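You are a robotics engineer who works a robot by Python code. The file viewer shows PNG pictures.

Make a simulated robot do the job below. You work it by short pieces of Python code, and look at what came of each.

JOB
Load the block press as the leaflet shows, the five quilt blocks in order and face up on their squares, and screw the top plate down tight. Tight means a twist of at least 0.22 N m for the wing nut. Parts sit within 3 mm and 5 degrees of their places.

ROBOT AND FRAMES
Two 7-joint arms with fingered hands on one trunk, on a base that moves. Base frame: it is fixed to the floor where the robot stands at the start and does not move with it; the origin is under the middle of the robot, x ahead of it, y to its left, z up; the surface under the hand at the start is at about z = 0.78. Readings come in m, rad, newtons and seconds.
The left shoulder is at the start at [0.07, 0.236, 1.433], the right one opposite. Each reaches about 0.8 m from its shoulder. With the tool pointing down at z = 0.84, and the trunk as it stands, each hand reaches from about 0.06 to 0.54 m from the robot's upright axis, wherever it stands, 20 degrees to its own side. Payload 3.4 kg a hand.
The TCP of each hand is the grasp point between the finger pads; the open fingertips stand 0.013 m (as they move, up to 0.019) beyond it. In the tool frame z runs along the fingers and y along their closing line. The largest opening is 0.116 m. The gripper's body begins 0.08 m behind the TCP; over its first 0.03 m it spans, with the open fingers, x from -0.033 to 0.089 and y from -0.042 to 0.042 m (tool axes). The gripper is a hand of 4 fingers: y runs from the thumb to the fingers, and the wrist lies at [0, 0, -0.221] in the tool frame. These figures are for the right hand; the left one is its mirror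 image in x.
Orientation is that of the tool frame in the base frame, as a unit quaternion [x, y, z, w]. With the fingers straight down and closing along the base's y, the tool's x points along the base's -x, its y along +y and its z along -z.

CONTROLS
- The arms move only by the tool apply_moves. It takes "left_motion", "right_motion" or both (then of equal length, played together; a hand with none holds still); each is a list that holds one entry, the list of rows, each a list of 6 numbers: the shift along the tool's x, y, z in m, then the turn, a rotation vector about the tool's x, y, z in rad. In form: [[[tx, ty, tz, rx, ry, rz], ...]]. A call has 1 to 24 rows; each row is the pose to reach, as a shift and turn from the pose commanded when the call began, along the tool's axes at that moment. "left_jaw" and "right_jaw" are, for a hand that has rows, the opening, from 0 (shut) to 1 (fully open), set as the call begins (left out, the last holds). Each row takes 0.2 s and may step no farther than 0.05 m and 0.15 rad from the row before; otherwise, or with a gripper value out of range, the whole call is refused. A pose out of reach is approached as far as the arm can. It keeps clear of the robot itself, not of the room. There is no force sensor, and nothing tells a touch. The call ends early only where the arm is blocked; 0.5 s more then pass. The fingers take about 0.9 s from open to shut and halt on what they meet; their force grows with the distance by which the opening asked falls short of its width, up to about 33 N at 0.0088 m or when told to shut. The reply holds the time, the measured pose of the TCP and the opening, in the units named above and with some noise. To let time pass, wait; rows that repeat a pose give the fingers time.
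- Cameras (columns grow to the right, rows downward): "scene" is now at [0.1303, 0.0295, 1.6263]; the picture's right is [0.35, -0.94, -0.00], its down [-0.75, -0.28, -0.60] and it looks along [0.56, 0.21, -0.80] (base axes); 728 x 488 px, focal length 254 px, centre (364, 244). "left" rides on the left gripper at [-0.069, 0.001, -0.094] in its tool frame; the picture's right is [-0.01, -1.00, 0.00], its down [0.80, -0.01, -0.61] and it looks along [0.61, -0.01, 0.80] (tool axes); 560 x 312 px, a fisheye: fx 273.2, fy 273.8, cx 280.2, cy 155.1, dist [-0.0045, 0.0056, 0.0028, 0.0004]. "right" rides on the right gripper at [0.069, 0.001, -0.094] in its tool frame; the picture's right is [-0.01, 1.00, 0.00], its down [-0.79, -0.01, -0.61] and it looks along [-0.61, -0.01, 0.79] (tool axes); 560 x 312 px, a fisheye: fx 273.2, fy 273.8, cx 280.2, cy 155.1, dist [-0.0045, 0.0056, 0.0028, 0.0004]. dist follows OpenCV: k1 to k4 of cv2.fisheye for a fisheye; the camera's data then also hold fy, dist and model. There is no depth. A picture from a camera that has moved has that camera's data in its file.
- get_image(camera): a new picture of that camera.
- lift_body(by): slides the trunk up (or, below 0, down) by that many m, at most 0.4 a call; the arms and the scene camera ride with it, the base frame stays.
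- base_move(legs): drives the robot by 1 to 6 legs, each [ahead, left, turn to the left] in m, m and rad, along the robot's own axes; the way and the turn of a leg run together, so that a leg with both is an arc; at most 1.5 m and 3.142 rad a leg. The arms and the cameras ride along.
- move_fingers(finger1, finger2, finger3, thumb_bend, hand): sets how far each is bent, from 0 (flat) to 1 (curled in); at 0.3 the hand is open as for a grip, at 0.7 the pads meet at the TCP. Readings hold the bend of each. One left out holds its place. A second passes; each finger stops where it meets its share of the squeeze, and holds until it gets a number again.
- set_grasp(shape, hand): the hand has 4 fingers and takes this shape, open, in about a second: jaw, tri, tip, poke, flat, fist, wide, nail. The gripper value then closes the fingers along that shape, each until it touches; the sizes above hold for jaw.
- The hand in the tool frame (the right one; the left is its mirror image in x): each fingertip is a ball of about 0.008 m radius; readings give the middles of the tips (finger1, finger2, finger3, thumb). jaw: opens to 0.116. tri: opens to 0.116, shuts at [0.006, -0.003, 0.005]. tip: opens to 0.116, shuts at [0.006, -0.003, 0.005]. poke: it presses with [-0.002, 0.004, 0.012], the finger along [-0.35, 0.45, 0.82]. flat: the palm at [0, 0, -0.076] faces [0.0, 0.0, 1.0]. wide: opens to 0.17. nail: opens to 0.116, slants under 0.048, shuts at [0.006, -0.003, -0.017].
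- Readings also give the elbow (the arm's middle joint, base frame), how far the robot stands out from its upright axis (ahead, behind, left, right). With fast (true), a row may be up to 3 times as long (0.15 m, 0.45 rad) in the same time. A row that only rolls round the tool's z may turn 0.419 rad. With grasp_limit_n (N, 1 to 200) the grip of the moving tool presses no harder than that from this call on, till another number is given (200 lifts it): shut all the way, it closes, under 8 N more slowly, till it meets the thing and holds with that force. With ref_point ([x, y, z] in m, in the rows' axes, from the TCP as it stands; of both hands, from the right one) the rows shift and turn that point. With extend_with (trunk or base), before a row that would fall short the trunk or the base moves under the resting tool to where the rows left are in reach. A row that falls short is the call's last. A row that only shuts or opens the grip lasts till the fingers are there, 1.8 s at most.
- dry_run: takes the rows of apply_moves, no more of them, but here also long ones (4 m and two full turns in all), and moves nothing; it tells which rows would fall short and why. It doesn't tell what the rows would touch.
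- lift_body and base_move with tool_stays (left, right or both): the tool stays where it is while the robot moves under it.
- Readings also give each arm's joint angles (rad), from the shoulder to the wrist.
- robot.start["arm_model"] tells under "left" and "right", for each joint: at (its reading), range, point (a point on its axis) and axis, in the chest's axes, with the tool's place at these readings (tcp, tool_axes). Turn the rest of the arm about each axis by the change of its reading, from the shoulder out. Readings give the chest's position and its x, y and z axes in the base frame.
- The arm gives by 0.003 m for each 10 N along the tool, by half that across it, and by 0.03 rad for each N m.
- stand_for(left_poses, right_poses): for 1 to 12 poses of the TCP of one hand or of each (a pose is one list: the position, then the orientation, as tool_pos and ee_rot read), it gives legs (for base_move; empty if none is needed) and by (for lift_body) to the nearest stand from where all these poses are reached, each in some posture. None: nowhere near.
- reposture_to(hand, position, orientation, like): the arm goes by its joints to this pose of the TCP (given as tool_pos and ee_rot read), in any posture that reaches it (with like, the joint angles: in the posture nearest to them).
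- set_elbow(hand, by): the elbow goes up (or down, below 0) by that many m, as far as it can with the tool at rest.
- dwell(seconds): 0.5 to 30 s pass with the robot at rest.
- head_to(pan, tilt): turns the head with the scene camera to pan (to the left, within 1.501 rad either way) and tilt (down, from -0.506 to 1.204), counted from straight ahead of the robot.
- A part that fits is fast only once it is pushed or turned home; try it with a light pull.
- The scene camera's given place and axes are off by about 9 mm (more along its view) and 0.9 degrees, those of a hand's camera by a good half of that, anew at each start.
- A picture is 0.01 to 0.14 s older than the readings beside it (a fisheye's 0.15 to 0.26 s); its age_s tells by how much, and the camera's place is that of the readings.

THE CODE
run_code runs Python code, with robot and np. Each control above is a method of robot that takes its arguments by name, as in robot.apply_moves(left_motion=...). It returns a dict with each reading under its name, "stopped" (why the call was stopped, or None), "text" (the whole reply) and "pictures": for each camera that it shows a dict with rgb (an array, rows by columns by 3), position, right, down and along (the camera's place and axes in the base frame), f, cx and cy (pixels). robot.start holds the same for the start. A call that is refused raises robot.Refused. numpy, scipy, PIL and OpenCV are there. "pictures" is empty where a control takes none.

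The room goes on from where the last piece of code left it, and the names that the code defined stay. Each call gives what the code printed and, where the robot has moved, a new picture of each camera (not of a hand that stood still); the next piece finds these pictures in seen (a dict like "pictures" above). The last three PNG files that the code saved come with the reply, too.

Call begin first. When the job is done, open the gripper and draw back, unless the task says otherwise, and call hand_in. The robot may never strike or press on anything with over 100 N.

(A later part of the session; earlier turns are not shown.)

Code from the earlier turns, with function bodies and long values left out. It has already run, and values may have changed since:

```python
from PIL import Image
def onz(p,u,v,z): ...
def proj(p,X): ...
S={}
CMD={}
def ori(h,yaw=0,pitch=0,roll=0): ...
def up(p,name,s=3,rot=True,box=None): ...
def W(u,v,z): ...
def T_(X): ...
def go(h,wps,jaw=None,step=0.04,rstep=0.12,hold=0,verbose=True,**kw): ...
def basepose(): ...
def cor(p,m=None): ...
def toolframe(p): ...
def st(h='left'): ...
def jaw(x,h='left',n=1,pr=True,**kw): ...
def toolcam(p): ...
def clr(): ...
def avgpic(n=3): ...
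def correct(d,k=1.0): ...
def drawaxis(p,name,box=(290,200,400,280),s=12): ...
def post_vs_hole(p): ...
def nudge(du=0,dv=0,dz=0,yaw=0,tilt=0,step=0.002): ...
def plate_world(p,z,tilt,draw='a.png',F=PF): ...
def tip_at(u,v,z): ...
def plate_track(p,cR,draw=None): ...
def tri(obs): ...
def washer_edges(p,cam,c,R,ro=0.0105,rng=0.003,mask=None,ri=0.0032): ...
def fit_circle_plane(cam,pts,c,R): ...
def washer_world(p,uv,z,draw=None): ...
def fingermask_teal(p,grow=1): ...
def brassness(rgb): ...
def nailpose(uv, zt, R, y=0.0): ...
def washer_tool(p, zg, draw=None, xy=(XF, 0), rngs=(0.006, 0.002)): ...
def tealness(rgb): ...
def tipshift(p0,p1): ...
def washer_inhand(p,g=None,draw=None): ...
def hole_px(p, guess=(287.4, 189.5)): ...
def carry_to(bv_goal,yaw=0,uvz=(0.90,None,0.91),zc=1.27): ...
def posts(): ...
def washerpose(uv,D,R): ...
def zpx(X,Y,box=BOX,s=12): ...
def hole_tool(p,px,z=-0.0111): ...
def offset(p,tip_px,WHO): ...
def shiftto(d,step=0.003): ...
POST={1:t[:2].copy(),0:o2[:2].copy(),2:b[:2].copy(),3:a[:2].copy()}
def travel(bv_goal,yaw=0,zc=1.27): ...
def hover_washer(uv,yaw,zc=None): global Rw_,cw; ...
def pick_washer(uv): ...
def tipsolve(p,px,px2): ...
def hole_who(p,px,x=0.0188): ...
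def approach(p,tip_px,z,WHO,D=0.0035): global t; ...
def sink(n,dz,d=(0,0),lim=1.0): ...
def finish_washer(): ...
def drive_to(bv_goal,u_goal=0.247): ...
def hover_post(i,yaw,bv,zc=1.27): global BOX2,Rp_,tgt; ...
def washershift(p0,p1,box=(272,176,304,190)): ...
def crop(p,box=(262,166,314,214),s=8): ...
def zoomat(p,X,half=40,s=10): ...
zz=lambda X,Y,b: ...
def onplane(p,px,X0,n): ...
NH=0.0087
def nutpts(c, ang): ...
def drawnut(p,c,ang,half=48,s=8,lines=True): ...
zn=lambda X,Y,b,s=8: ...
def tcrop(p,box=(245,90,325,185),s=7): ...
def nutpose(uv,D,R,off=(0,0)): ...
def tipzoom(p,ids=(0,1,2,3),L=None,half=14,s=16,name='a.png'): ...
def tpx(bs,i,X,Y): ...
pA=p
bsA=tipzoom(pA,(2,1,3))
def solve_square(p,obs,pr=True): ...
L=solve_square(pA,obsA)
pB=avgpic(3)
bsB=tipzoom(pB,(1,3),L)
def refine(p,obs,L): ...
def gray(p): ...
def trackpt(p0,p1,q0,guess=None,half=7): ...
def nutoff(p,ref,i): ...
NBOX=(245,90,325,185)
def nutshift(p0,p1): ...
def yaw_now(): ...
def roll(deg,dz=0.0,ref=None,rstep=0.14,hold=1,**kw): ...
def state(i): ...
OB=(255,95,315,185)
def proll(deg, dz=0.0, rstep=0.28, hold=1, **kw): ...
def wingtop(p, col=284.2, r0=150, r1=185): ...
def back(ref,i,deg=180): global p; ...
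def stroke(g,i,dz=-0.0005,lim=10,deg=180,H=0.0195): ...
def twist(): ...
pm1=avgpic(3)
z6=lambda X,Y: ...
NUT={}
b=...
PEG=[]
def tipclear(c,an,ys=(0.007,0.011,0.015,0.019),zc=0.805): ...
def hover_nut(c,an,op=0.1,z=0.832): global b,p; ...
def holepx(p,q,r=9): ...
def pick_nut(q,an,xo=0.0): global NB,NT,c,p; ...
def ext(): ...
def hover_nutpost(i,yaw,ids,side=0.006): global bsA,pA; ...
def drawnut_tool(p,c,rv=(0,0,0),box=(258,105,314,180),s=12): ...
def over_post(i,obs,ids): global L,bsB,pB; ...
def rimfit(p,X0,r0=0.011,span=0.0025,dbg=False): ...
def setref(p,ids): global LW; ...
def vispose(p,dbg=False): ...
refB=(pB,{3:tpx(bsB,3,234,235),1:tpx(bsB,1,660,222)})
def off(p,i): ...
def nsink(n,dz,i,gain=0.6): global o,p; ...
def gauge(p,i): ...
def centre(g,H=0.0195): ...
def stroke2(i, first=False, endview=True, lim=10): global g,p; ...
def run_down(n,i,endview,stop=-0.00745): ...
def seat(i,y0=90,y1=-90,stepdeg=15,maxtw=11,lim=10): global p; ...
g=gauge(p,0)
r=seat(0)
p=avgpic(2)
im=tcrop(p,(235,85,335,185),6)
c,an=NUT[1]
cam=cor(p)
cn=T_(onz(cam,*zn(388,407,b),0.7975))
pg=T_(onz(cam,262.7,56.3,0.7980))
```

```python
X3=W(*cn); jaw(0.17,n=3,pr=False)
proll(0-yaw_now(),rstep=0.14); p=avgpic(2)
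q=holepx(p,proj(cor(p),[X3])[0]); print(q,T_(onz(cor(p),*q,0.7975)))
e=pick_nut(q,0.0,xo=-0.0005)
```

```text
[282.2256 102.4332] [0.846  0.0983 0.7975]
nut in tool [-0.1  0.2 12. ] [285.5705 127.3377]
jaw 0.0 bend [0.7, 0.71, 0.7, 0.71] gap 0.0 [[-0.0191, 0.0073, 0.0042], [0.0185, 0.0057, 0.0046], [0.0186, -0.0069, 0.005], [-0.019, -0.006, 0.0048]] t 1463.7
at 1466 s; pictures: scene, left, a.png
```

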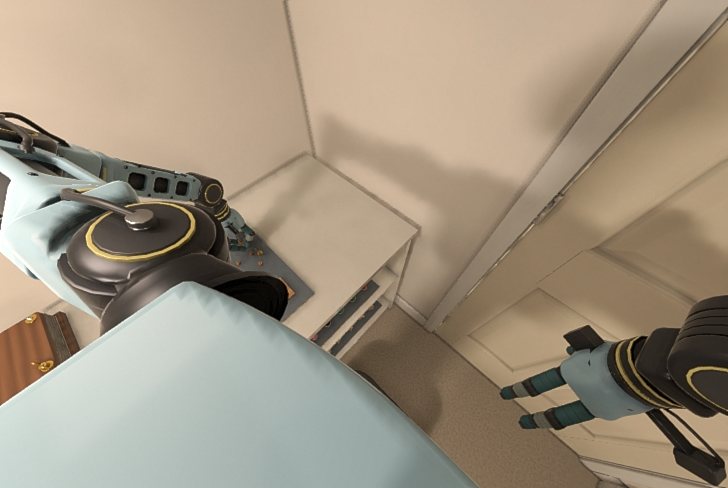

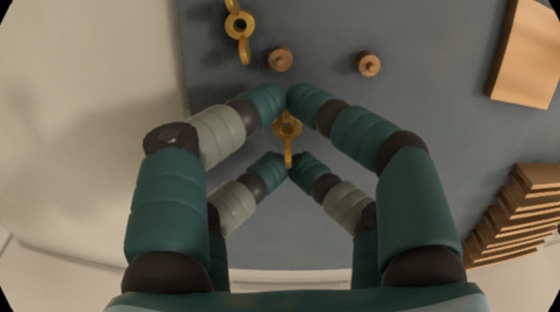

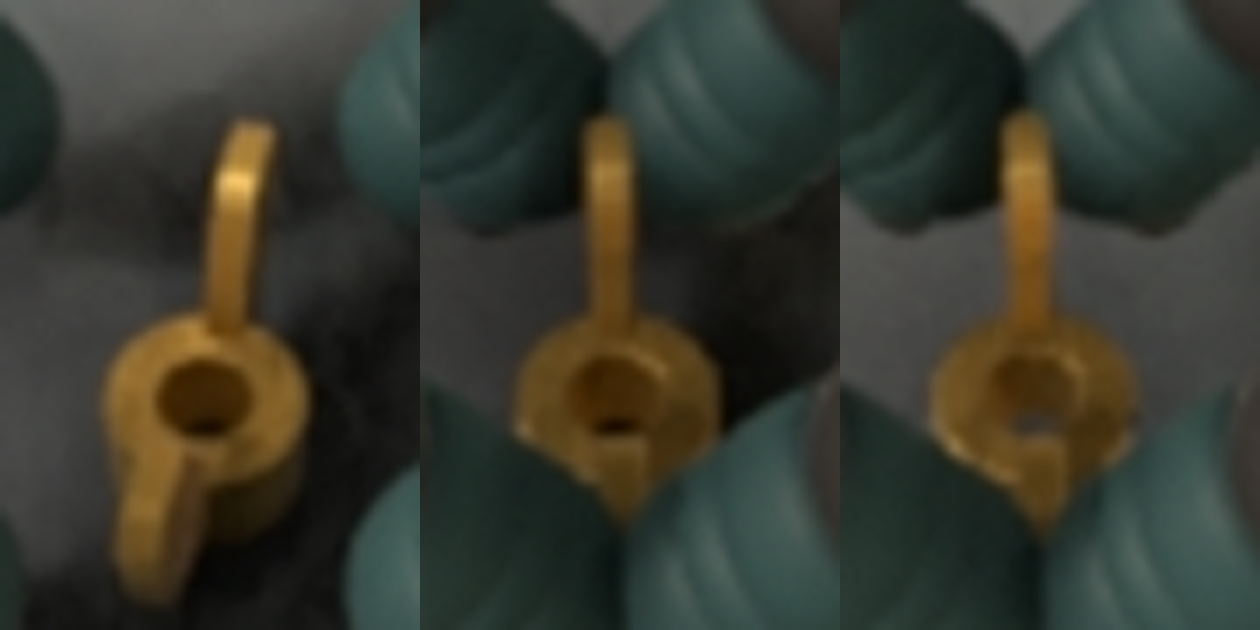

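```python
NT=onz(toolcam(p),*zpx(1035-840,393,OB,7),0.0115); NB=NT+[0,0.0002,NH]; print(NT)
travel(0.63,np.pi/2,1.265)
hover_nutpost(1,90,(1,2,0),side=0.0075)
```

```text
[ 0.0002 -0.0003  0.0115]
q [1.147, 2.21, -1.93, 1.6, 1.873, -0.876, 0.812] elbow [0.7161 0.328  1.3183] chest z 1.27
base u,v,h [ 0.2485  0.6318 -1.579 ] t 1473.3
tool [0.9071 0.5343 0.9105] leaflet 0.209
every row is in reach
left fingertips at the last pose, as now bent (base frame): [[1.043, 0.497, 0.861], [1.049, 0.459, 0.86], [1.063, 0.46, 0.86], [1.057, 0.497, 0.861]]
left at uvz [1.0031 0.5463 0.8836] err mm [ 2.7  0.2 -0.1] rot err [ 0.003 -0.003 -0.002] gap 0.0 t 1476.0
q [1.426, 1.913, -2.239, 0.949, 2.152, -0.976, 0.417] elbow [0.7512 0.6308 1.2635] chest z 1.2688
0.213
tiles [1, 2, 0]
at 1477 s; pictures: scene, right, left, a.png, b.png
```

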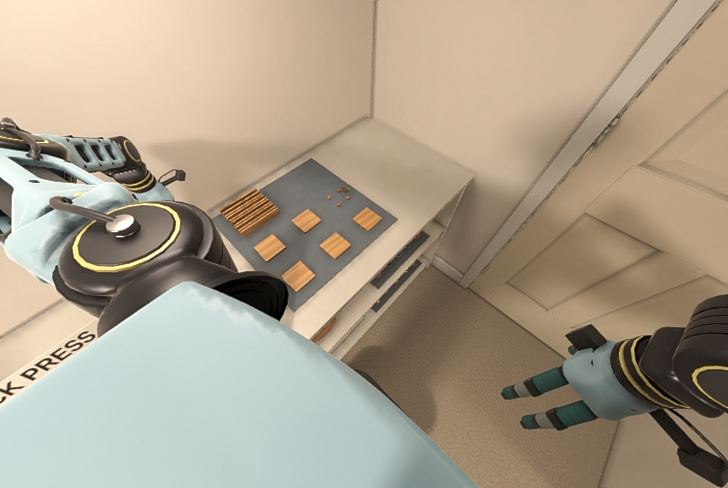

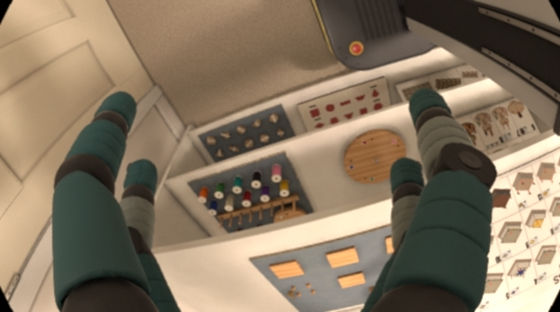

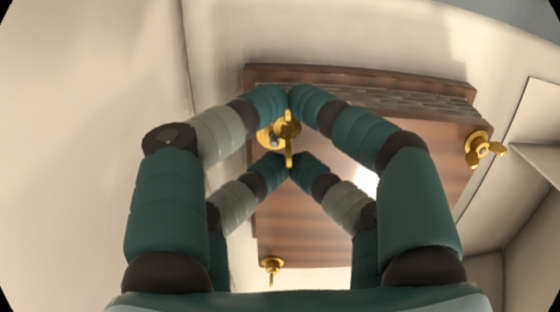

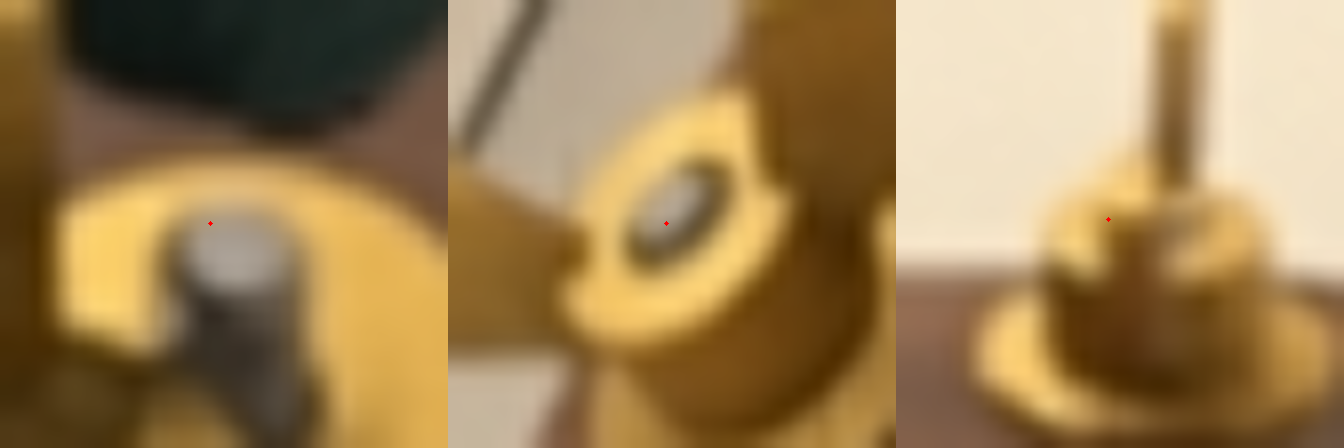

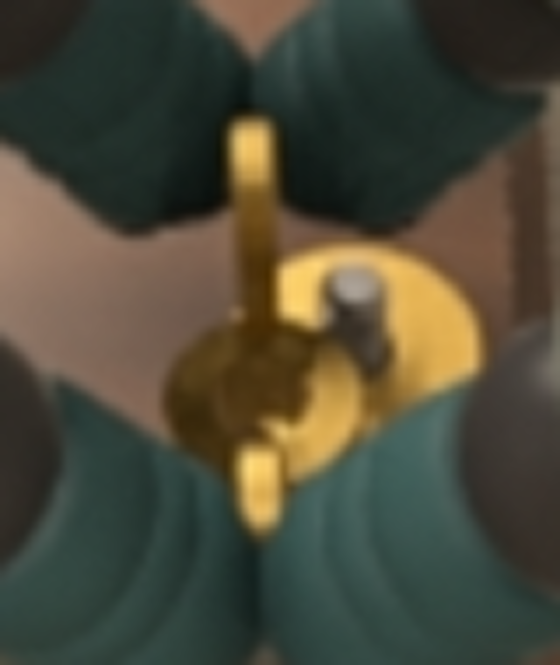

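```python
NT=onz(toolcam(pA),*zpx(263,396,NBOX,7),0.0115); NB=NT+[0,0.0002,NH]; print(NT)
over_post(1,{1:tpx(bsA,1,234,252),2:tpx(bsA,2,672,210),0:tpx(bsA,0,1155,232)},(2,0))
```

```text
[-0.0001 -0.0005  0.0115]
square [ 0.9352  0.6431  0.8559 -0.0207 -0.0025  0.0008] res [ 0.  -0.2 -0.2  0.   0.1  0.3 -0.6  0.2  0.1]
{0: array([1.0118, 0.7164, 0.8557]), 1: array([1.0087, 0.5666, 0.8561]), 2: array([0.8587, 0.5696, 0.8562]), 3: array([0.8618, 0.7196, 0.8558])}
move [ 0.0065  0.021  -0.0036]
left at uvz [1.0071 0.5674 0.879 ] err mm [ 0.1  0.2 -1.1] rot err [ 0.003 -0.006 -0.002] gap 0.0 t 1478.2
tiles [2, 0]
at 1479 s; pictures: scene, left, a.png, b.png
```

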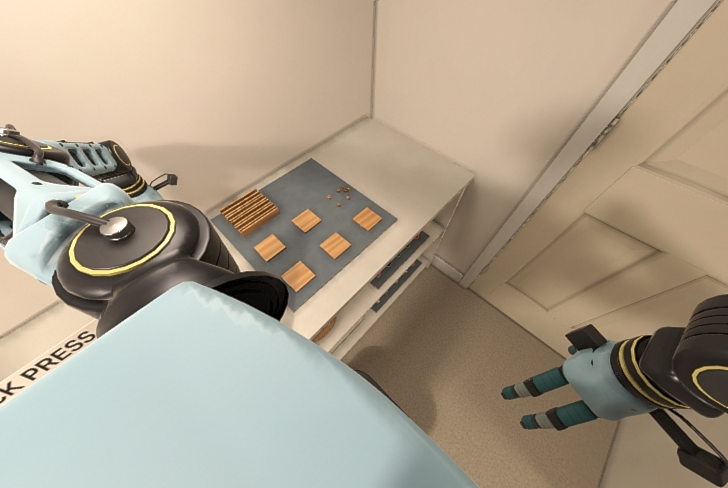

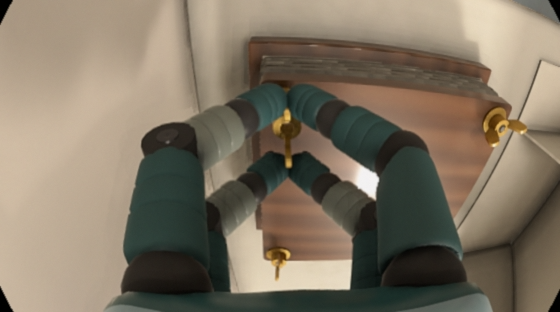

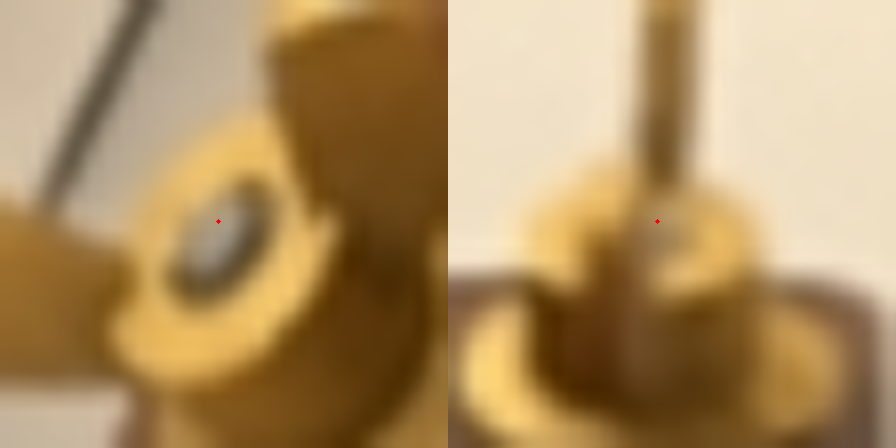

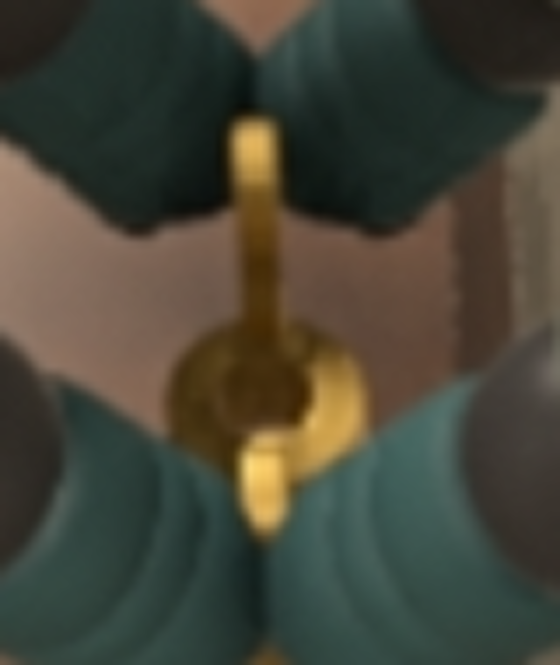

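```python
def vispose(p,dbg=False):
    p0,obs0=refB; obs={k:trackpt(p0,p,obs0[k],proj(cor(p),[L[k]])[0],half=6) for k in obs0}
    return refine(p,obs,L)
refB=(pB,{2:tpx(bsB,2,214,238),0:tpx(bsB,0,645,245)})
print({k:trackpt(pA,pB,proj(cor(pA),[L[k]])[0],refB[1][k],half=6)-refB[1][k] for k in (2,0)})
NT=onz(toolcam(pB),*zpx(266,398,NBOX,7),0.0115); NB=NT+[0,0.0002,NH]; print(NT)
o=off(pB,1); dz0=o[2]-T_(CMD['left'][0]+CMD['left'][1].apply(NB)-L[1])[2]; print(o*1e3,dz0)
nsink(9,0.0011,1)
```

```text
{2: array([-0.1923, -0.3459]), 0: array([0.3379, 0.0034])}
[-0.0003 -0.0002  0.0115]
[-0.4956  0.5787  4.0232] 0.0001988917462172335
vis [0.   0.36 2.92] cmd [-1.42 -0.06  2.72] [-0.15  0.93]
vis [-0.22 -0.56  1.86] cmd [-1.42 -0.28  1.62] [-0.18  1.03]
vis [-0.34 -0.11  0.75] cmd [-1.29  0.05  0.52] [-0.19  0.98]
vis [ 0.06 -0.39 -0.39] cmd [-1.08  0.12 -0.58] [ 0.05 -1.31]
vis [-0.06  0.18 -1.53] cmd [-1.12  0.35 -1.68] [ 0.09 -1.33]
vis [ 0.6   0.36 -2.6 ] cmd [-1.08  0.25 -2.78] [ 0.13 -1.32]
vis [-0.24  0.28 -3.83] cmd [-1.44  0.03 -3.88] [ 0.02 -1.2 ]
vis [-0.1   0.54 -4.86] cmd [-1.29 -0.14 -4.98] [-0.02 -1.27]
vis [-0.06  0.67 -5.42] cmd [-1.23 -0.46 -6.08] [ 0.17 -1.03]
at 1488 s; pictures: scene, left
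```

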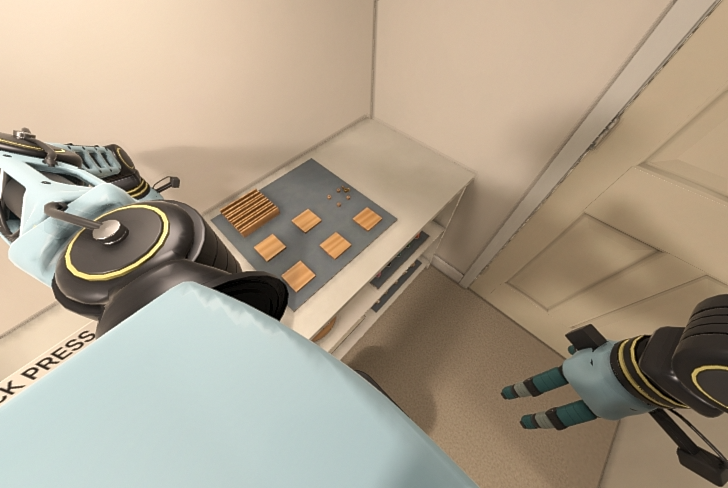

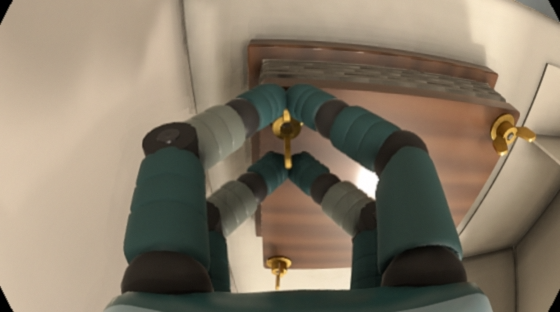

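```python
ims=[tcrop(p,OB,6)]
roll(-180,-0.0005,rstep=0.14); print(np.round(twist(),1),S['left_joint angles'][4:]); p=avgpic(2); ims.append(tcrop(p,OB,6))
jaw(0.28,n=1,pr=False); roll(180,0.0008,rstep=0.14); p=avgpic(2); g=gauge(p,1); ims.append(tcrop(p,OB,6))
stroke2(1,first=True,endview=False); ims.append(tcrop(p,OB,6))
Image.fromarray(np.hstack(ims)).save('a.png')
```

```text
[ 2.6 14.  11.8] [1.941, -1.07, -2.766]
gauge base -3.32  post in tool [ 0.3 -0.6 13.9]  tcp over base 17.18 lag 3 t 1502
   twist [ 1.8 14.5 13.1] q [1.859, -1.087, -2.749]
gauge base -4.16  post in tool [ 0.4  1.  14.7]  tcp over base 18.90 lag 1 t 1513
at 1513 s; pictures: scene, left, a.png
```

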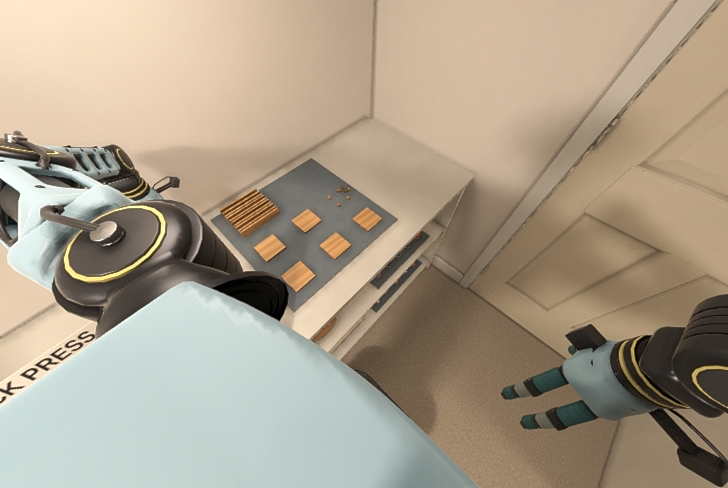

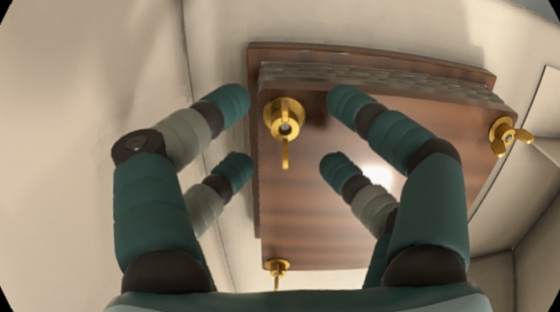

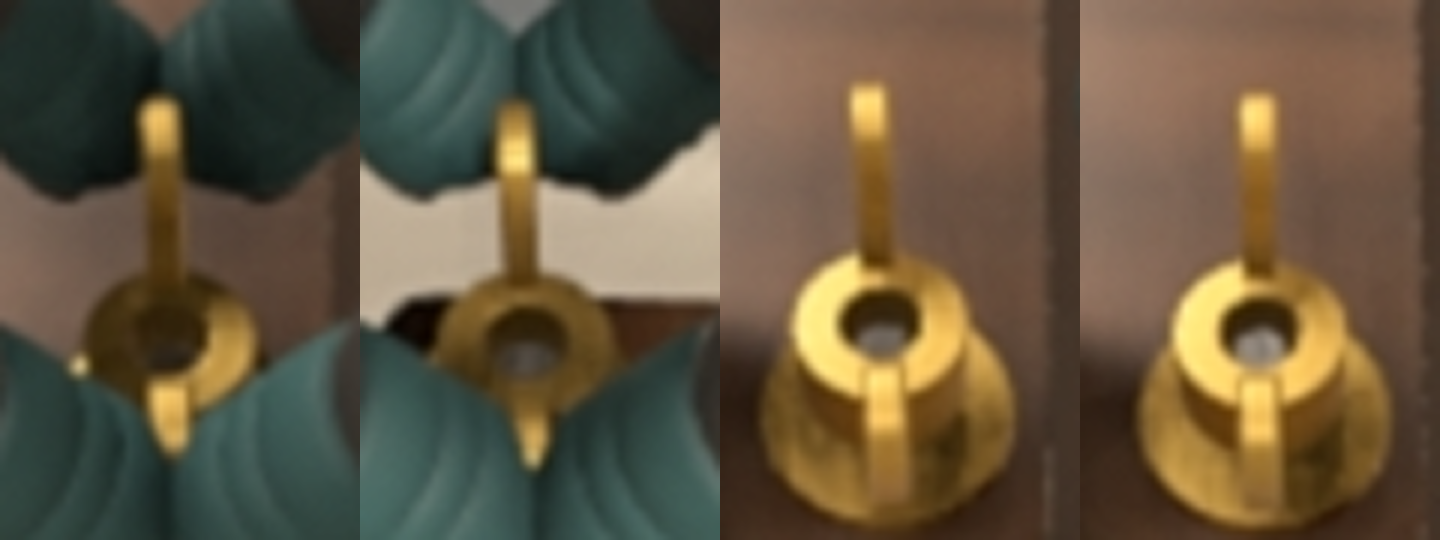

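```python
run_down(8,1,False,stop=-0.0074); st(); print(clr())
```

```text
twist [-0.4 13.5 14.4] q [1.878, -1.089, -2.751]
gauge base -5.37  post in tool [-0.7  1.1 14.4]  tcp over base 19.77 lag 3 t 1522
   twist [ 0.5 13.2 13.8] q [1.89, -1.093, -2.752]
gauge base -5.10  post in tool [ 0.3 -0.1 13.7]  tcp over base 18.83 lag 2 t 1532
   twist [-0.5 13.  11.8] q [1.874, -1.093, -2.751]
gauge base -6.25  post in tool [ 0.2  0.6 13.8]  tcp over base 20.05 lag 3 t 1542
   twist [-0.8 13.7 12.7] q [1.899, -1.079, -2.742]
gauge base -6.80  post in tool [-0.2  0.7 12.9]  tcp over base 19.69 lag 2 t 1551
   twist [ 6.  13.6 13.1] q [1.88, -1.084, -2.738]
gauge base -7.47  post in tool [ 0.2  0.7 12.5]  tcp over base 19.97 lag 6 t 1560
near seat
q [1.592, 1.913, -2.405, 0.852, 2.175, -0.983, 0.335] elbow [0.7487 0.6276 1.2458] chest z 1.2686
0.201
at 1560 s; pictures: scene, a.png
```

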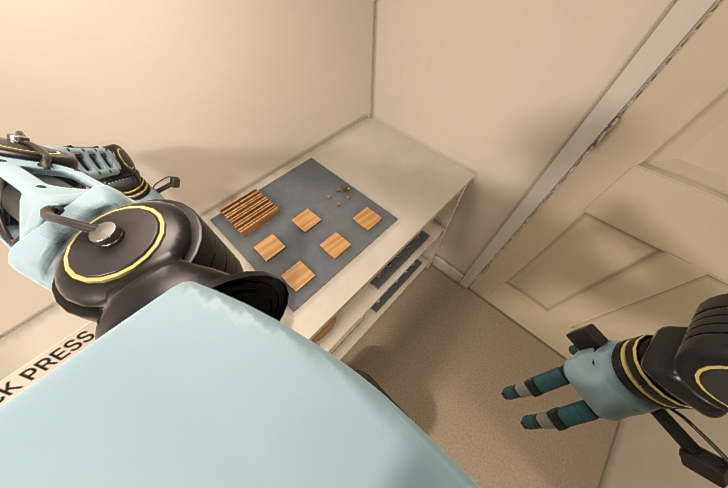

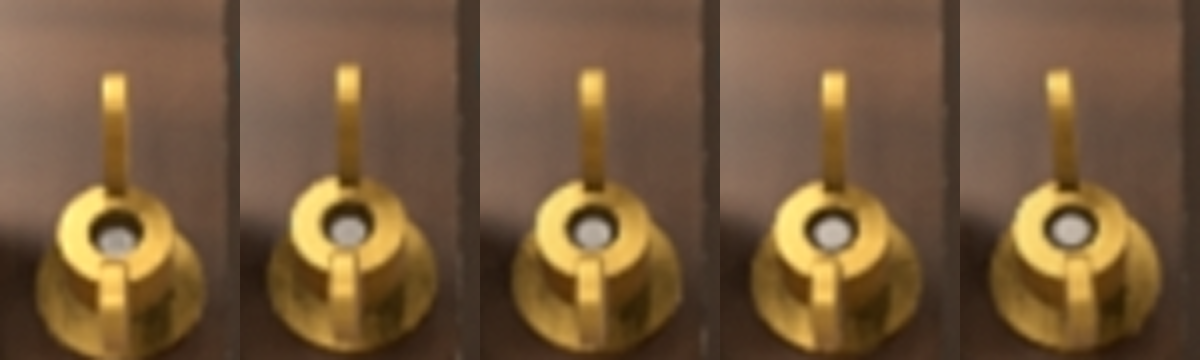

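```python
def seat(i,y0=90,y1=-90,stepdeg=15,maxtw=10.5,lim=10):
    global p
    if abs(y0-yaw_now())>0.5: proll(y0-yaw_now(),0,rstep=0.4)
    jaw(0.0,n=1,pr=False,grasp_limit_n=lim); log=[]; hit=False
    while yaw_now()>y1+1:
        proll(-stepdeg,-0.001*stepdeg/360,rstep=0.14,hold=0); tw=twist(); log.append(round(tw[0],1))
        if tw[0]>maxtw or min(tw[1:])<10: hit=True; break
    print('yaw',round(yaw_now()),log,np.round(tw,1)); jaw(0.28,n=1,pr=False); return hit
for k in range(4):
    centre(g)
    if seat(1): break
    proll(180,0,rstep=0.4); p=avgpic(2); g=gauge(p,1)
p=avgpic(2); Image.fromarray(tcrop(p,(235,85,335,185),6)).save('a.png')
```

```text
yaw -90 [np.float64(5.6), np.float64(5.6), np.float64(5.6), np.float64(6.2), np.float64(5.6), np.float64(4.4), np.float64(4.4), np.float64(4.4), np.float64(4.4), np.float64(4.9), np.float64(4.9), np.float64(3.5)] [ 3.5 14.4 13.7]
gauge base -7.91  post in tool [ 0.6 -0.2 13. ]  tcp over base 20.88 lag 6 t 1580
yaw -90 [np.float64(4.8), np.float64(2.4), np.float64(3.8), np.float64(3.8), np.float64(3.8), np.float64(3.8), np.float64(3.8), np.float64(3.8), np.float64(2.5), np.float64(3.1), np.float64(3.1), np.float64(3.1)] [ 3.1 14.  12.1]
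gauge base -8.68  post in tool [-1.1  1.1 11.6]  tcp over base 20.31 lag 7 t 1600
yaw -90 [np.float64(5.5), np.float64(5.5), np.float64(3.8), np.float64(3.8), np.float64(4.7), np.float64(3.2), np.float64(3.2), np.float64(3.2), np.float64(3.2), np.float64(3.2), np.float64(4.0), np.float64(5.8)] [ 5.8 13.9 14.6]
gauge base -8.43  post in tool [ 0.5  0.7 10.4]  tcp over base 18.80 lag 7 t 1619
yaw 0 [np.float64(5.4), np.float64(7.4), np.float64(9.1), np.float64(9.1), np.float64(9.6), np.float64(11.3)] [11.3 16.  13. ]
at 1631 s; pictures: scene, left, a.png
```

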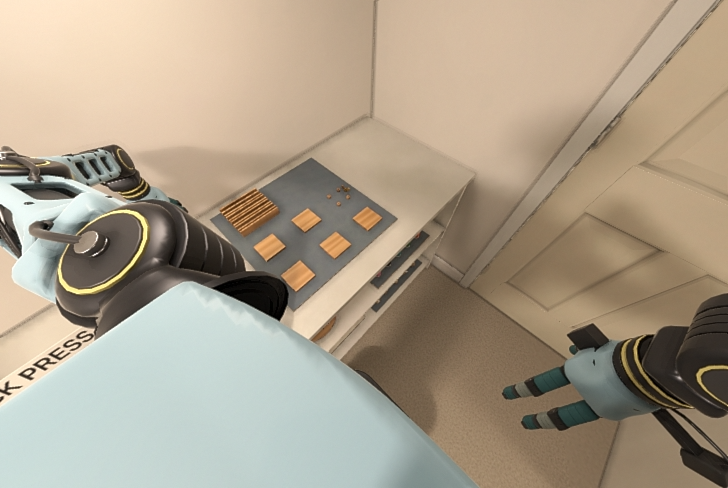

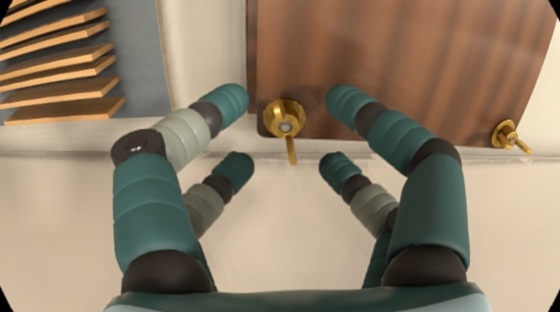

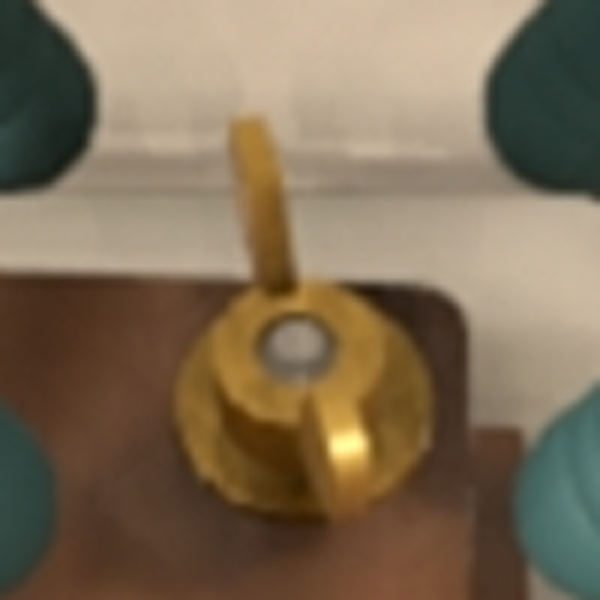

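```python
for i in L: POST[i]=T_(L[i])[:2]
shiftto([0,0,0.03],0.008)
travel(0.27,yaw=0,zc=1.27)
c,an=NUT[2]; R=ori('left',an); jaw(0.11,n=3,pr=False)
Pg=W(c[0],c[1],0)-R.apply([0.0315,0,0]); Pg[2]=0.85
go('left',[(Pg,R,0.02),(Pg-[0,0,0.02],R,0.006)],hold=2); st()
p=avgpic(3); im,b=drawnut(p,c,an); Image.fromarray(im).save('a.png')
```

```text
q [1.332, 2.278, -1.953, 1.646, 1.703, -0.998, -0.693] elbow [0.7078 0.7121 1.2929] chest z 1.2669
base u,v,h [ 0.2429  0.272  -1.576 ] t 1637.0
tool [0.8944 0.1688 0.9108] leaflet 0.311
left at uvz [0.7687 0.0706 0.8314] err mm [-0.4  0.7  1.4] rot err [-0.005  0.003 -0.002] gap 0.0135 t 1641.7
q [1.29, 1.96, -2.131, 1.904, 1.374, -0.759, 0.211] elbow [0.7429 0.2805 1.2761] chest z 1.2702
at 1642 s; pictures: scene, right, left, a.png
```

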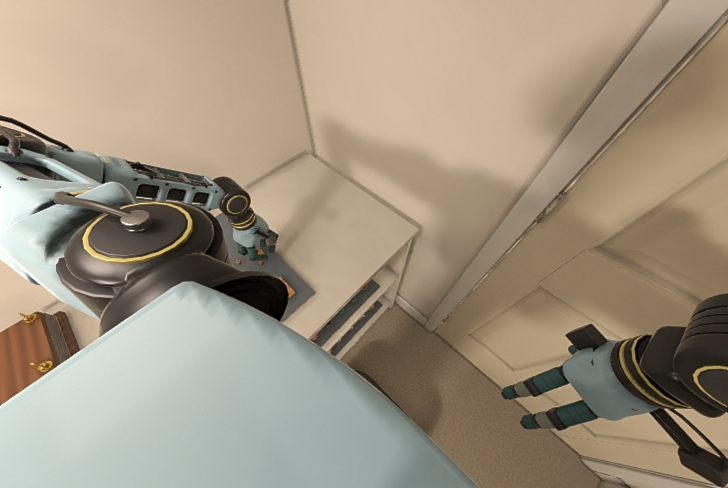

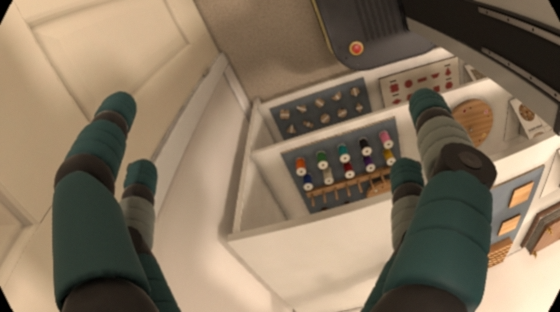

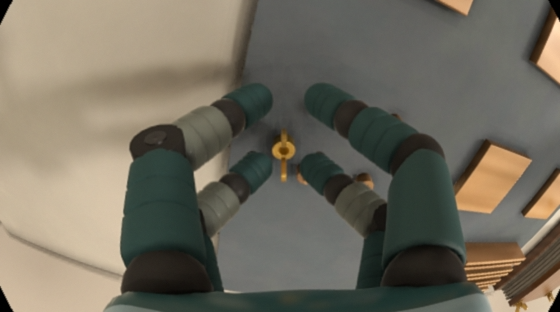

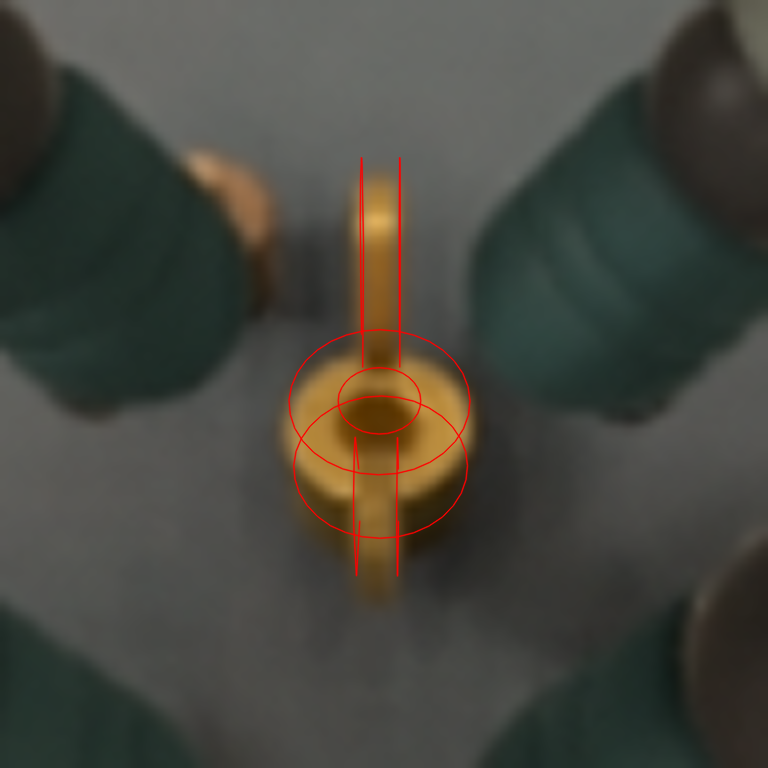

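```python
P,Rt=toolframe(p); X=onz(cor(p),*zn(378,423,b),0.7975); c=T_(X); print(c)
d=X-(P+Rt@[0.0315,0.0005,0]); d[2]=0
go('left',[(CMD['left'][0]+d,None,0.003),(np.r_[(CMD['left'][0]+d)[:2],0.8078],None,0.004)],hold=2)
jaw(0.0,n=1,grasp_limit_n=5); p=avgpic(2); im1=tcrop(p,(245,120,325,215),6)
shiftto([0,0,0.001]); shiftto([-0.006,-0.0125,0],0.003); shiftto([0,0,-0.001])
p=avgpic(2); im2=tcrop(p,(245,120,325,215),6)
jaw(0.11,n=2,pr=False); shiftto([0,0,0.024],0.006)
c=c+[-0.006,-0.0125,0]
go('left',[(W(c[0],c[1],0.832),None,0.008)],hold=2)
p=avgpic(3); im,b=drawnut(p,c,an); Image.fromarray(im).save('a.png'); Image.fromarray(np.hstack([im1,im2])).save('b.png')
```

```text
[0.7978 0.0761 0.7975]
left at uvz [0.7684 0.0688 0.8081] err mm [ 0.9 -0.6  0.3] rot err [-0.005  0.003 -0.002] gap 0.0135 t 1644.1
jaw 0.0 bend [0.71, 0.71, 0.7, 0.7] gap 0.0002 [[-0.0191, 0.0063, 0.0036], [0.0194, 0.008, 0.0047], [0.0193, -0.0079, 0.0035], [-0.0181, -0.0059, 0.0041]] t 1645.4
left at uvz [0.7905 0.0648 0.834 ] err mm [-1.3  1.2  2. ] rot err [-0.005  0.003  0.   ] gap 0.0125 t 1653.1
at 1654 s; pictures: scene, left, a.png, b.png
```

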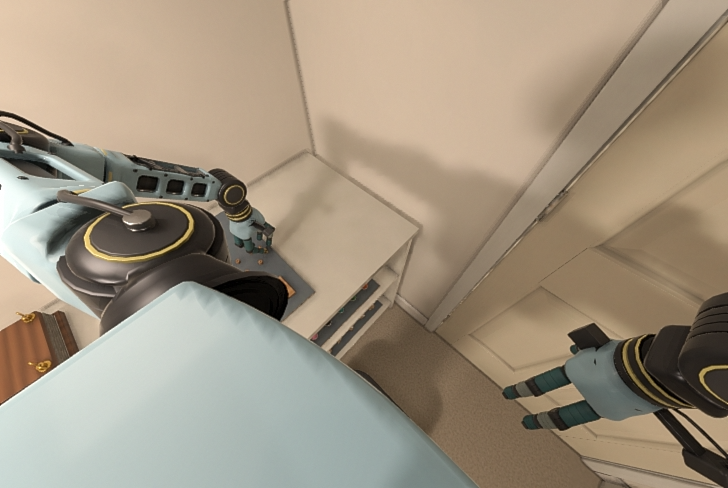

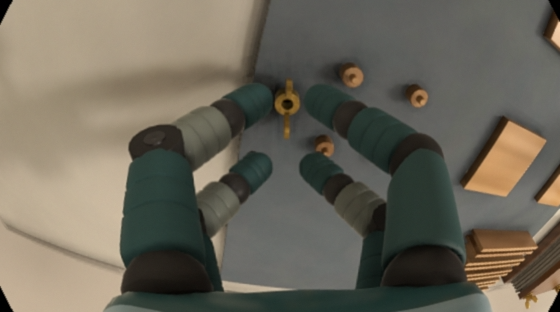

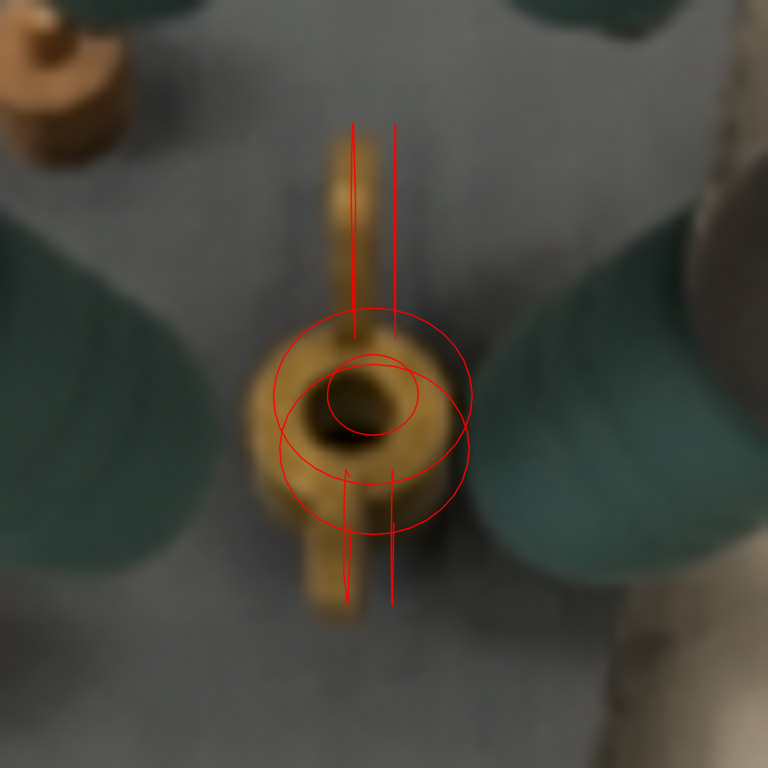

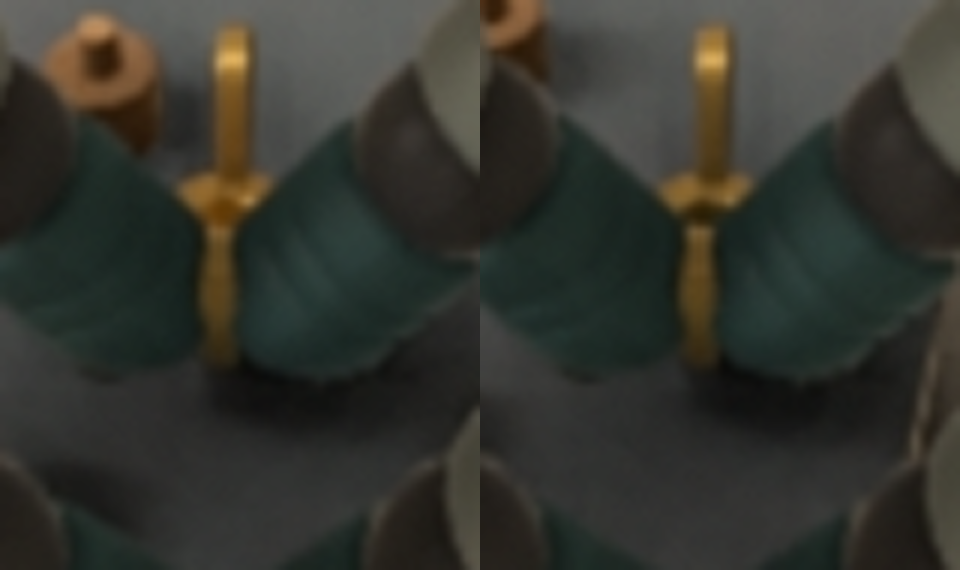

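```python
e=pick_nut(zn(350,412,b),an,xo=-0.0003)
```

```text
nut in tool [-0.8  0.4 12.8] [285.0524 125.3245]
jaw 0.0 bend [0.7, 0.71, 0.71, 0.7] gap 0.0001 [[-0.0189, 0.0091, 0.0052], [0.0196, 0.0066, 0.004], [0.0191, -0.0054, 0.0042], [-0.0193, -0.0048, 0.0036]] t 1657.3
at 1660 s; pictures: scene, left, a.png
```

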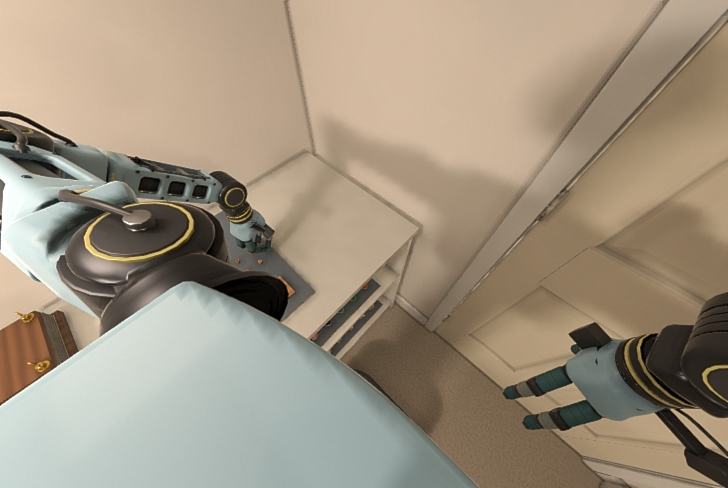

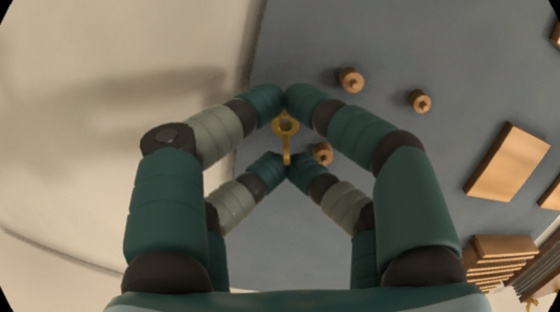

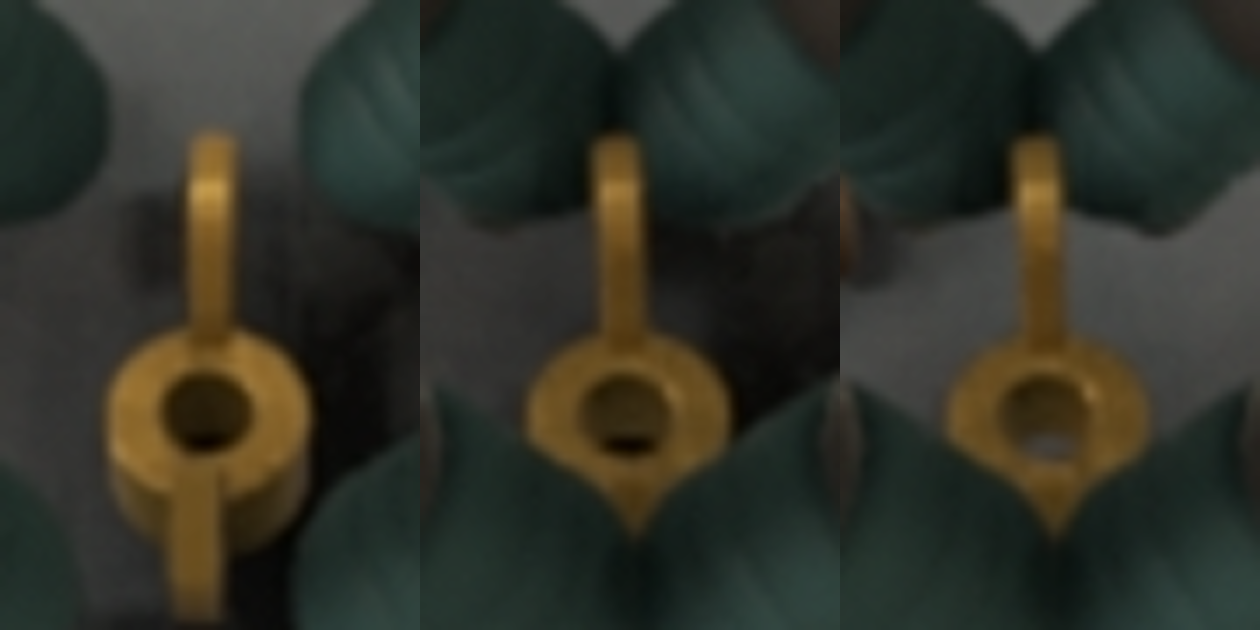

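```python
NT=onz(toolcam(p),*zpx(1047-840,413,OB,7),0.0122); NB=NT+[0,0.0002,NH]; print(NT)
travel(0.81,np.radians(-20),1.33)
go('left',[(W(0.88,0.735,0.91),ori('left',-np.pi/2),0.02)],rstep=0.1,hold=1,verbose=False)
hover_nutpost(3,-90,(3,0,2),side=0.007)
```

```text
[-0.001   0.0005  0.0122]
chest [0.2446 0.2702 1.3302]
q [1.468, 2.149, -2.208, 1.482, 1.719, -0.862, -1.08] elbow [0.7242 0.3249 1.3275] chest z 1.3302
base u,v,h [ 0.2558  0.7982 -1.585 ] t 1667.7
tool [0.9099 0.6991 0.9092] leaflet 0.214
every row is in reach
left fingertips at the last pose, as now bent (base frame): [[0.921, 0.622, 0.863], [0.934, 0.658, 0.863], [0.924, 0.663, 0.863], [0.909, 0.629, 0.863]]
left at uvz [0.8699 0.7415 0.8853] err mm [0.3 0.9 0.9] rot err [-0.     0.003  0.006] gap 0.0001 t 1672.6
q [1.485, 2.278, -2.311, 1.613, 1.609, -0.766, -2.255] elbow [0.7137 0.8873 1.326 ] chest z 1.3318
0.173
tiles [3, 0, 2]
at 1673 s; pictures: scene, right, left, a.png, b.png
```

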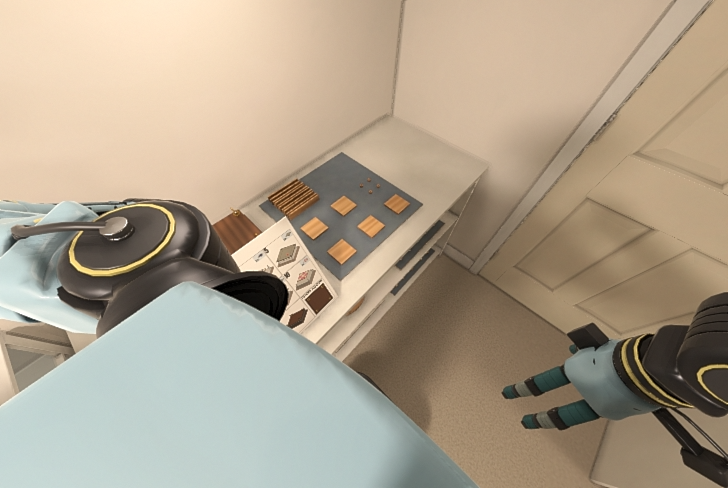

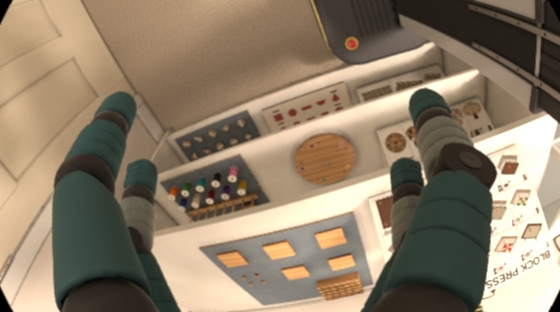

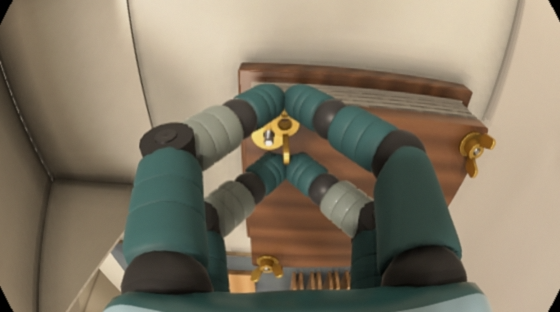

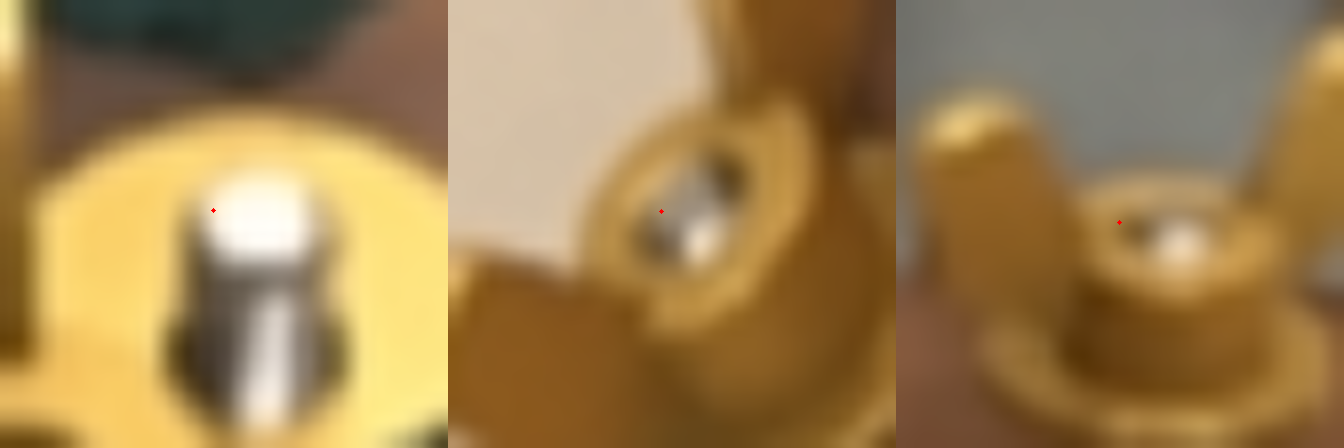

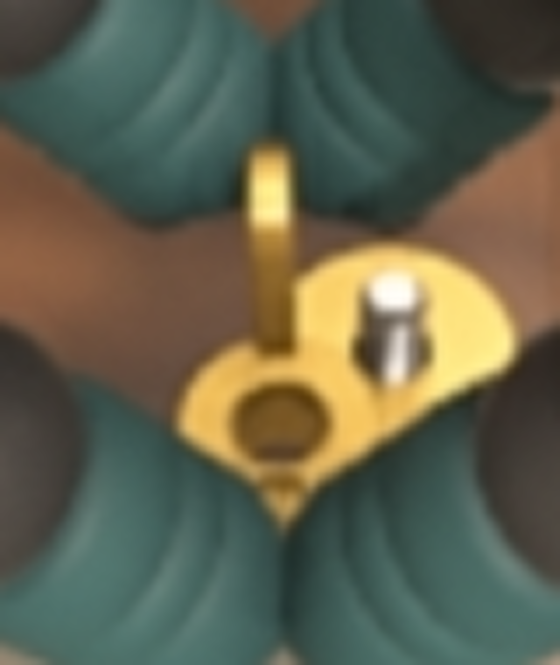

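```python
NT=onz(toolcam(pA),*zpx(281,421,NBOX,7),0.0122); NB=NT+[0,0.0002,NH]; print(NT,S['left_fingertips'])
over_post(3,{3:tpx(bsA,3,259,217),0:tpx(bsA,0,686,209),2:tpx(bsA,2,1170,232)},(0,2))
```

```text
[-0.0017  0.0008  0.0122] [[-0.0189, 0.0091, 0.0052], [0.0196, 0.0066, 0.004], [0.0191, -0.0054, 0.0042], [-0.0182, -0.0049, 0.0038]]
square [ 0.9329  0.6434  0.8556 -0.0289  0.0044  0.0031] res [-0.3 -0.8 -0.3  0.6  0.8  0.5  1.1  0.8  0. ]
{0: array([1.0101, 0.7163, 0.8557]), 1: array([1.0057, 0.5662, 0.8551]), 2: array([0.8556, 0.5709, 0.8555]), 3: array([0.8602, 0.7204, 0.8562])}
move [-0.0084 -0.0231 -0.0044]
left at uvz [0.8625 0.7177 0.8806] err mm [1.4 0.1 0.6] rot err [-0.     0.003  0.006] gap 0.0001 t 1674.8
tiles [0, 2]
at 1675 s; pictures: scene, left, a.png, b.png
```

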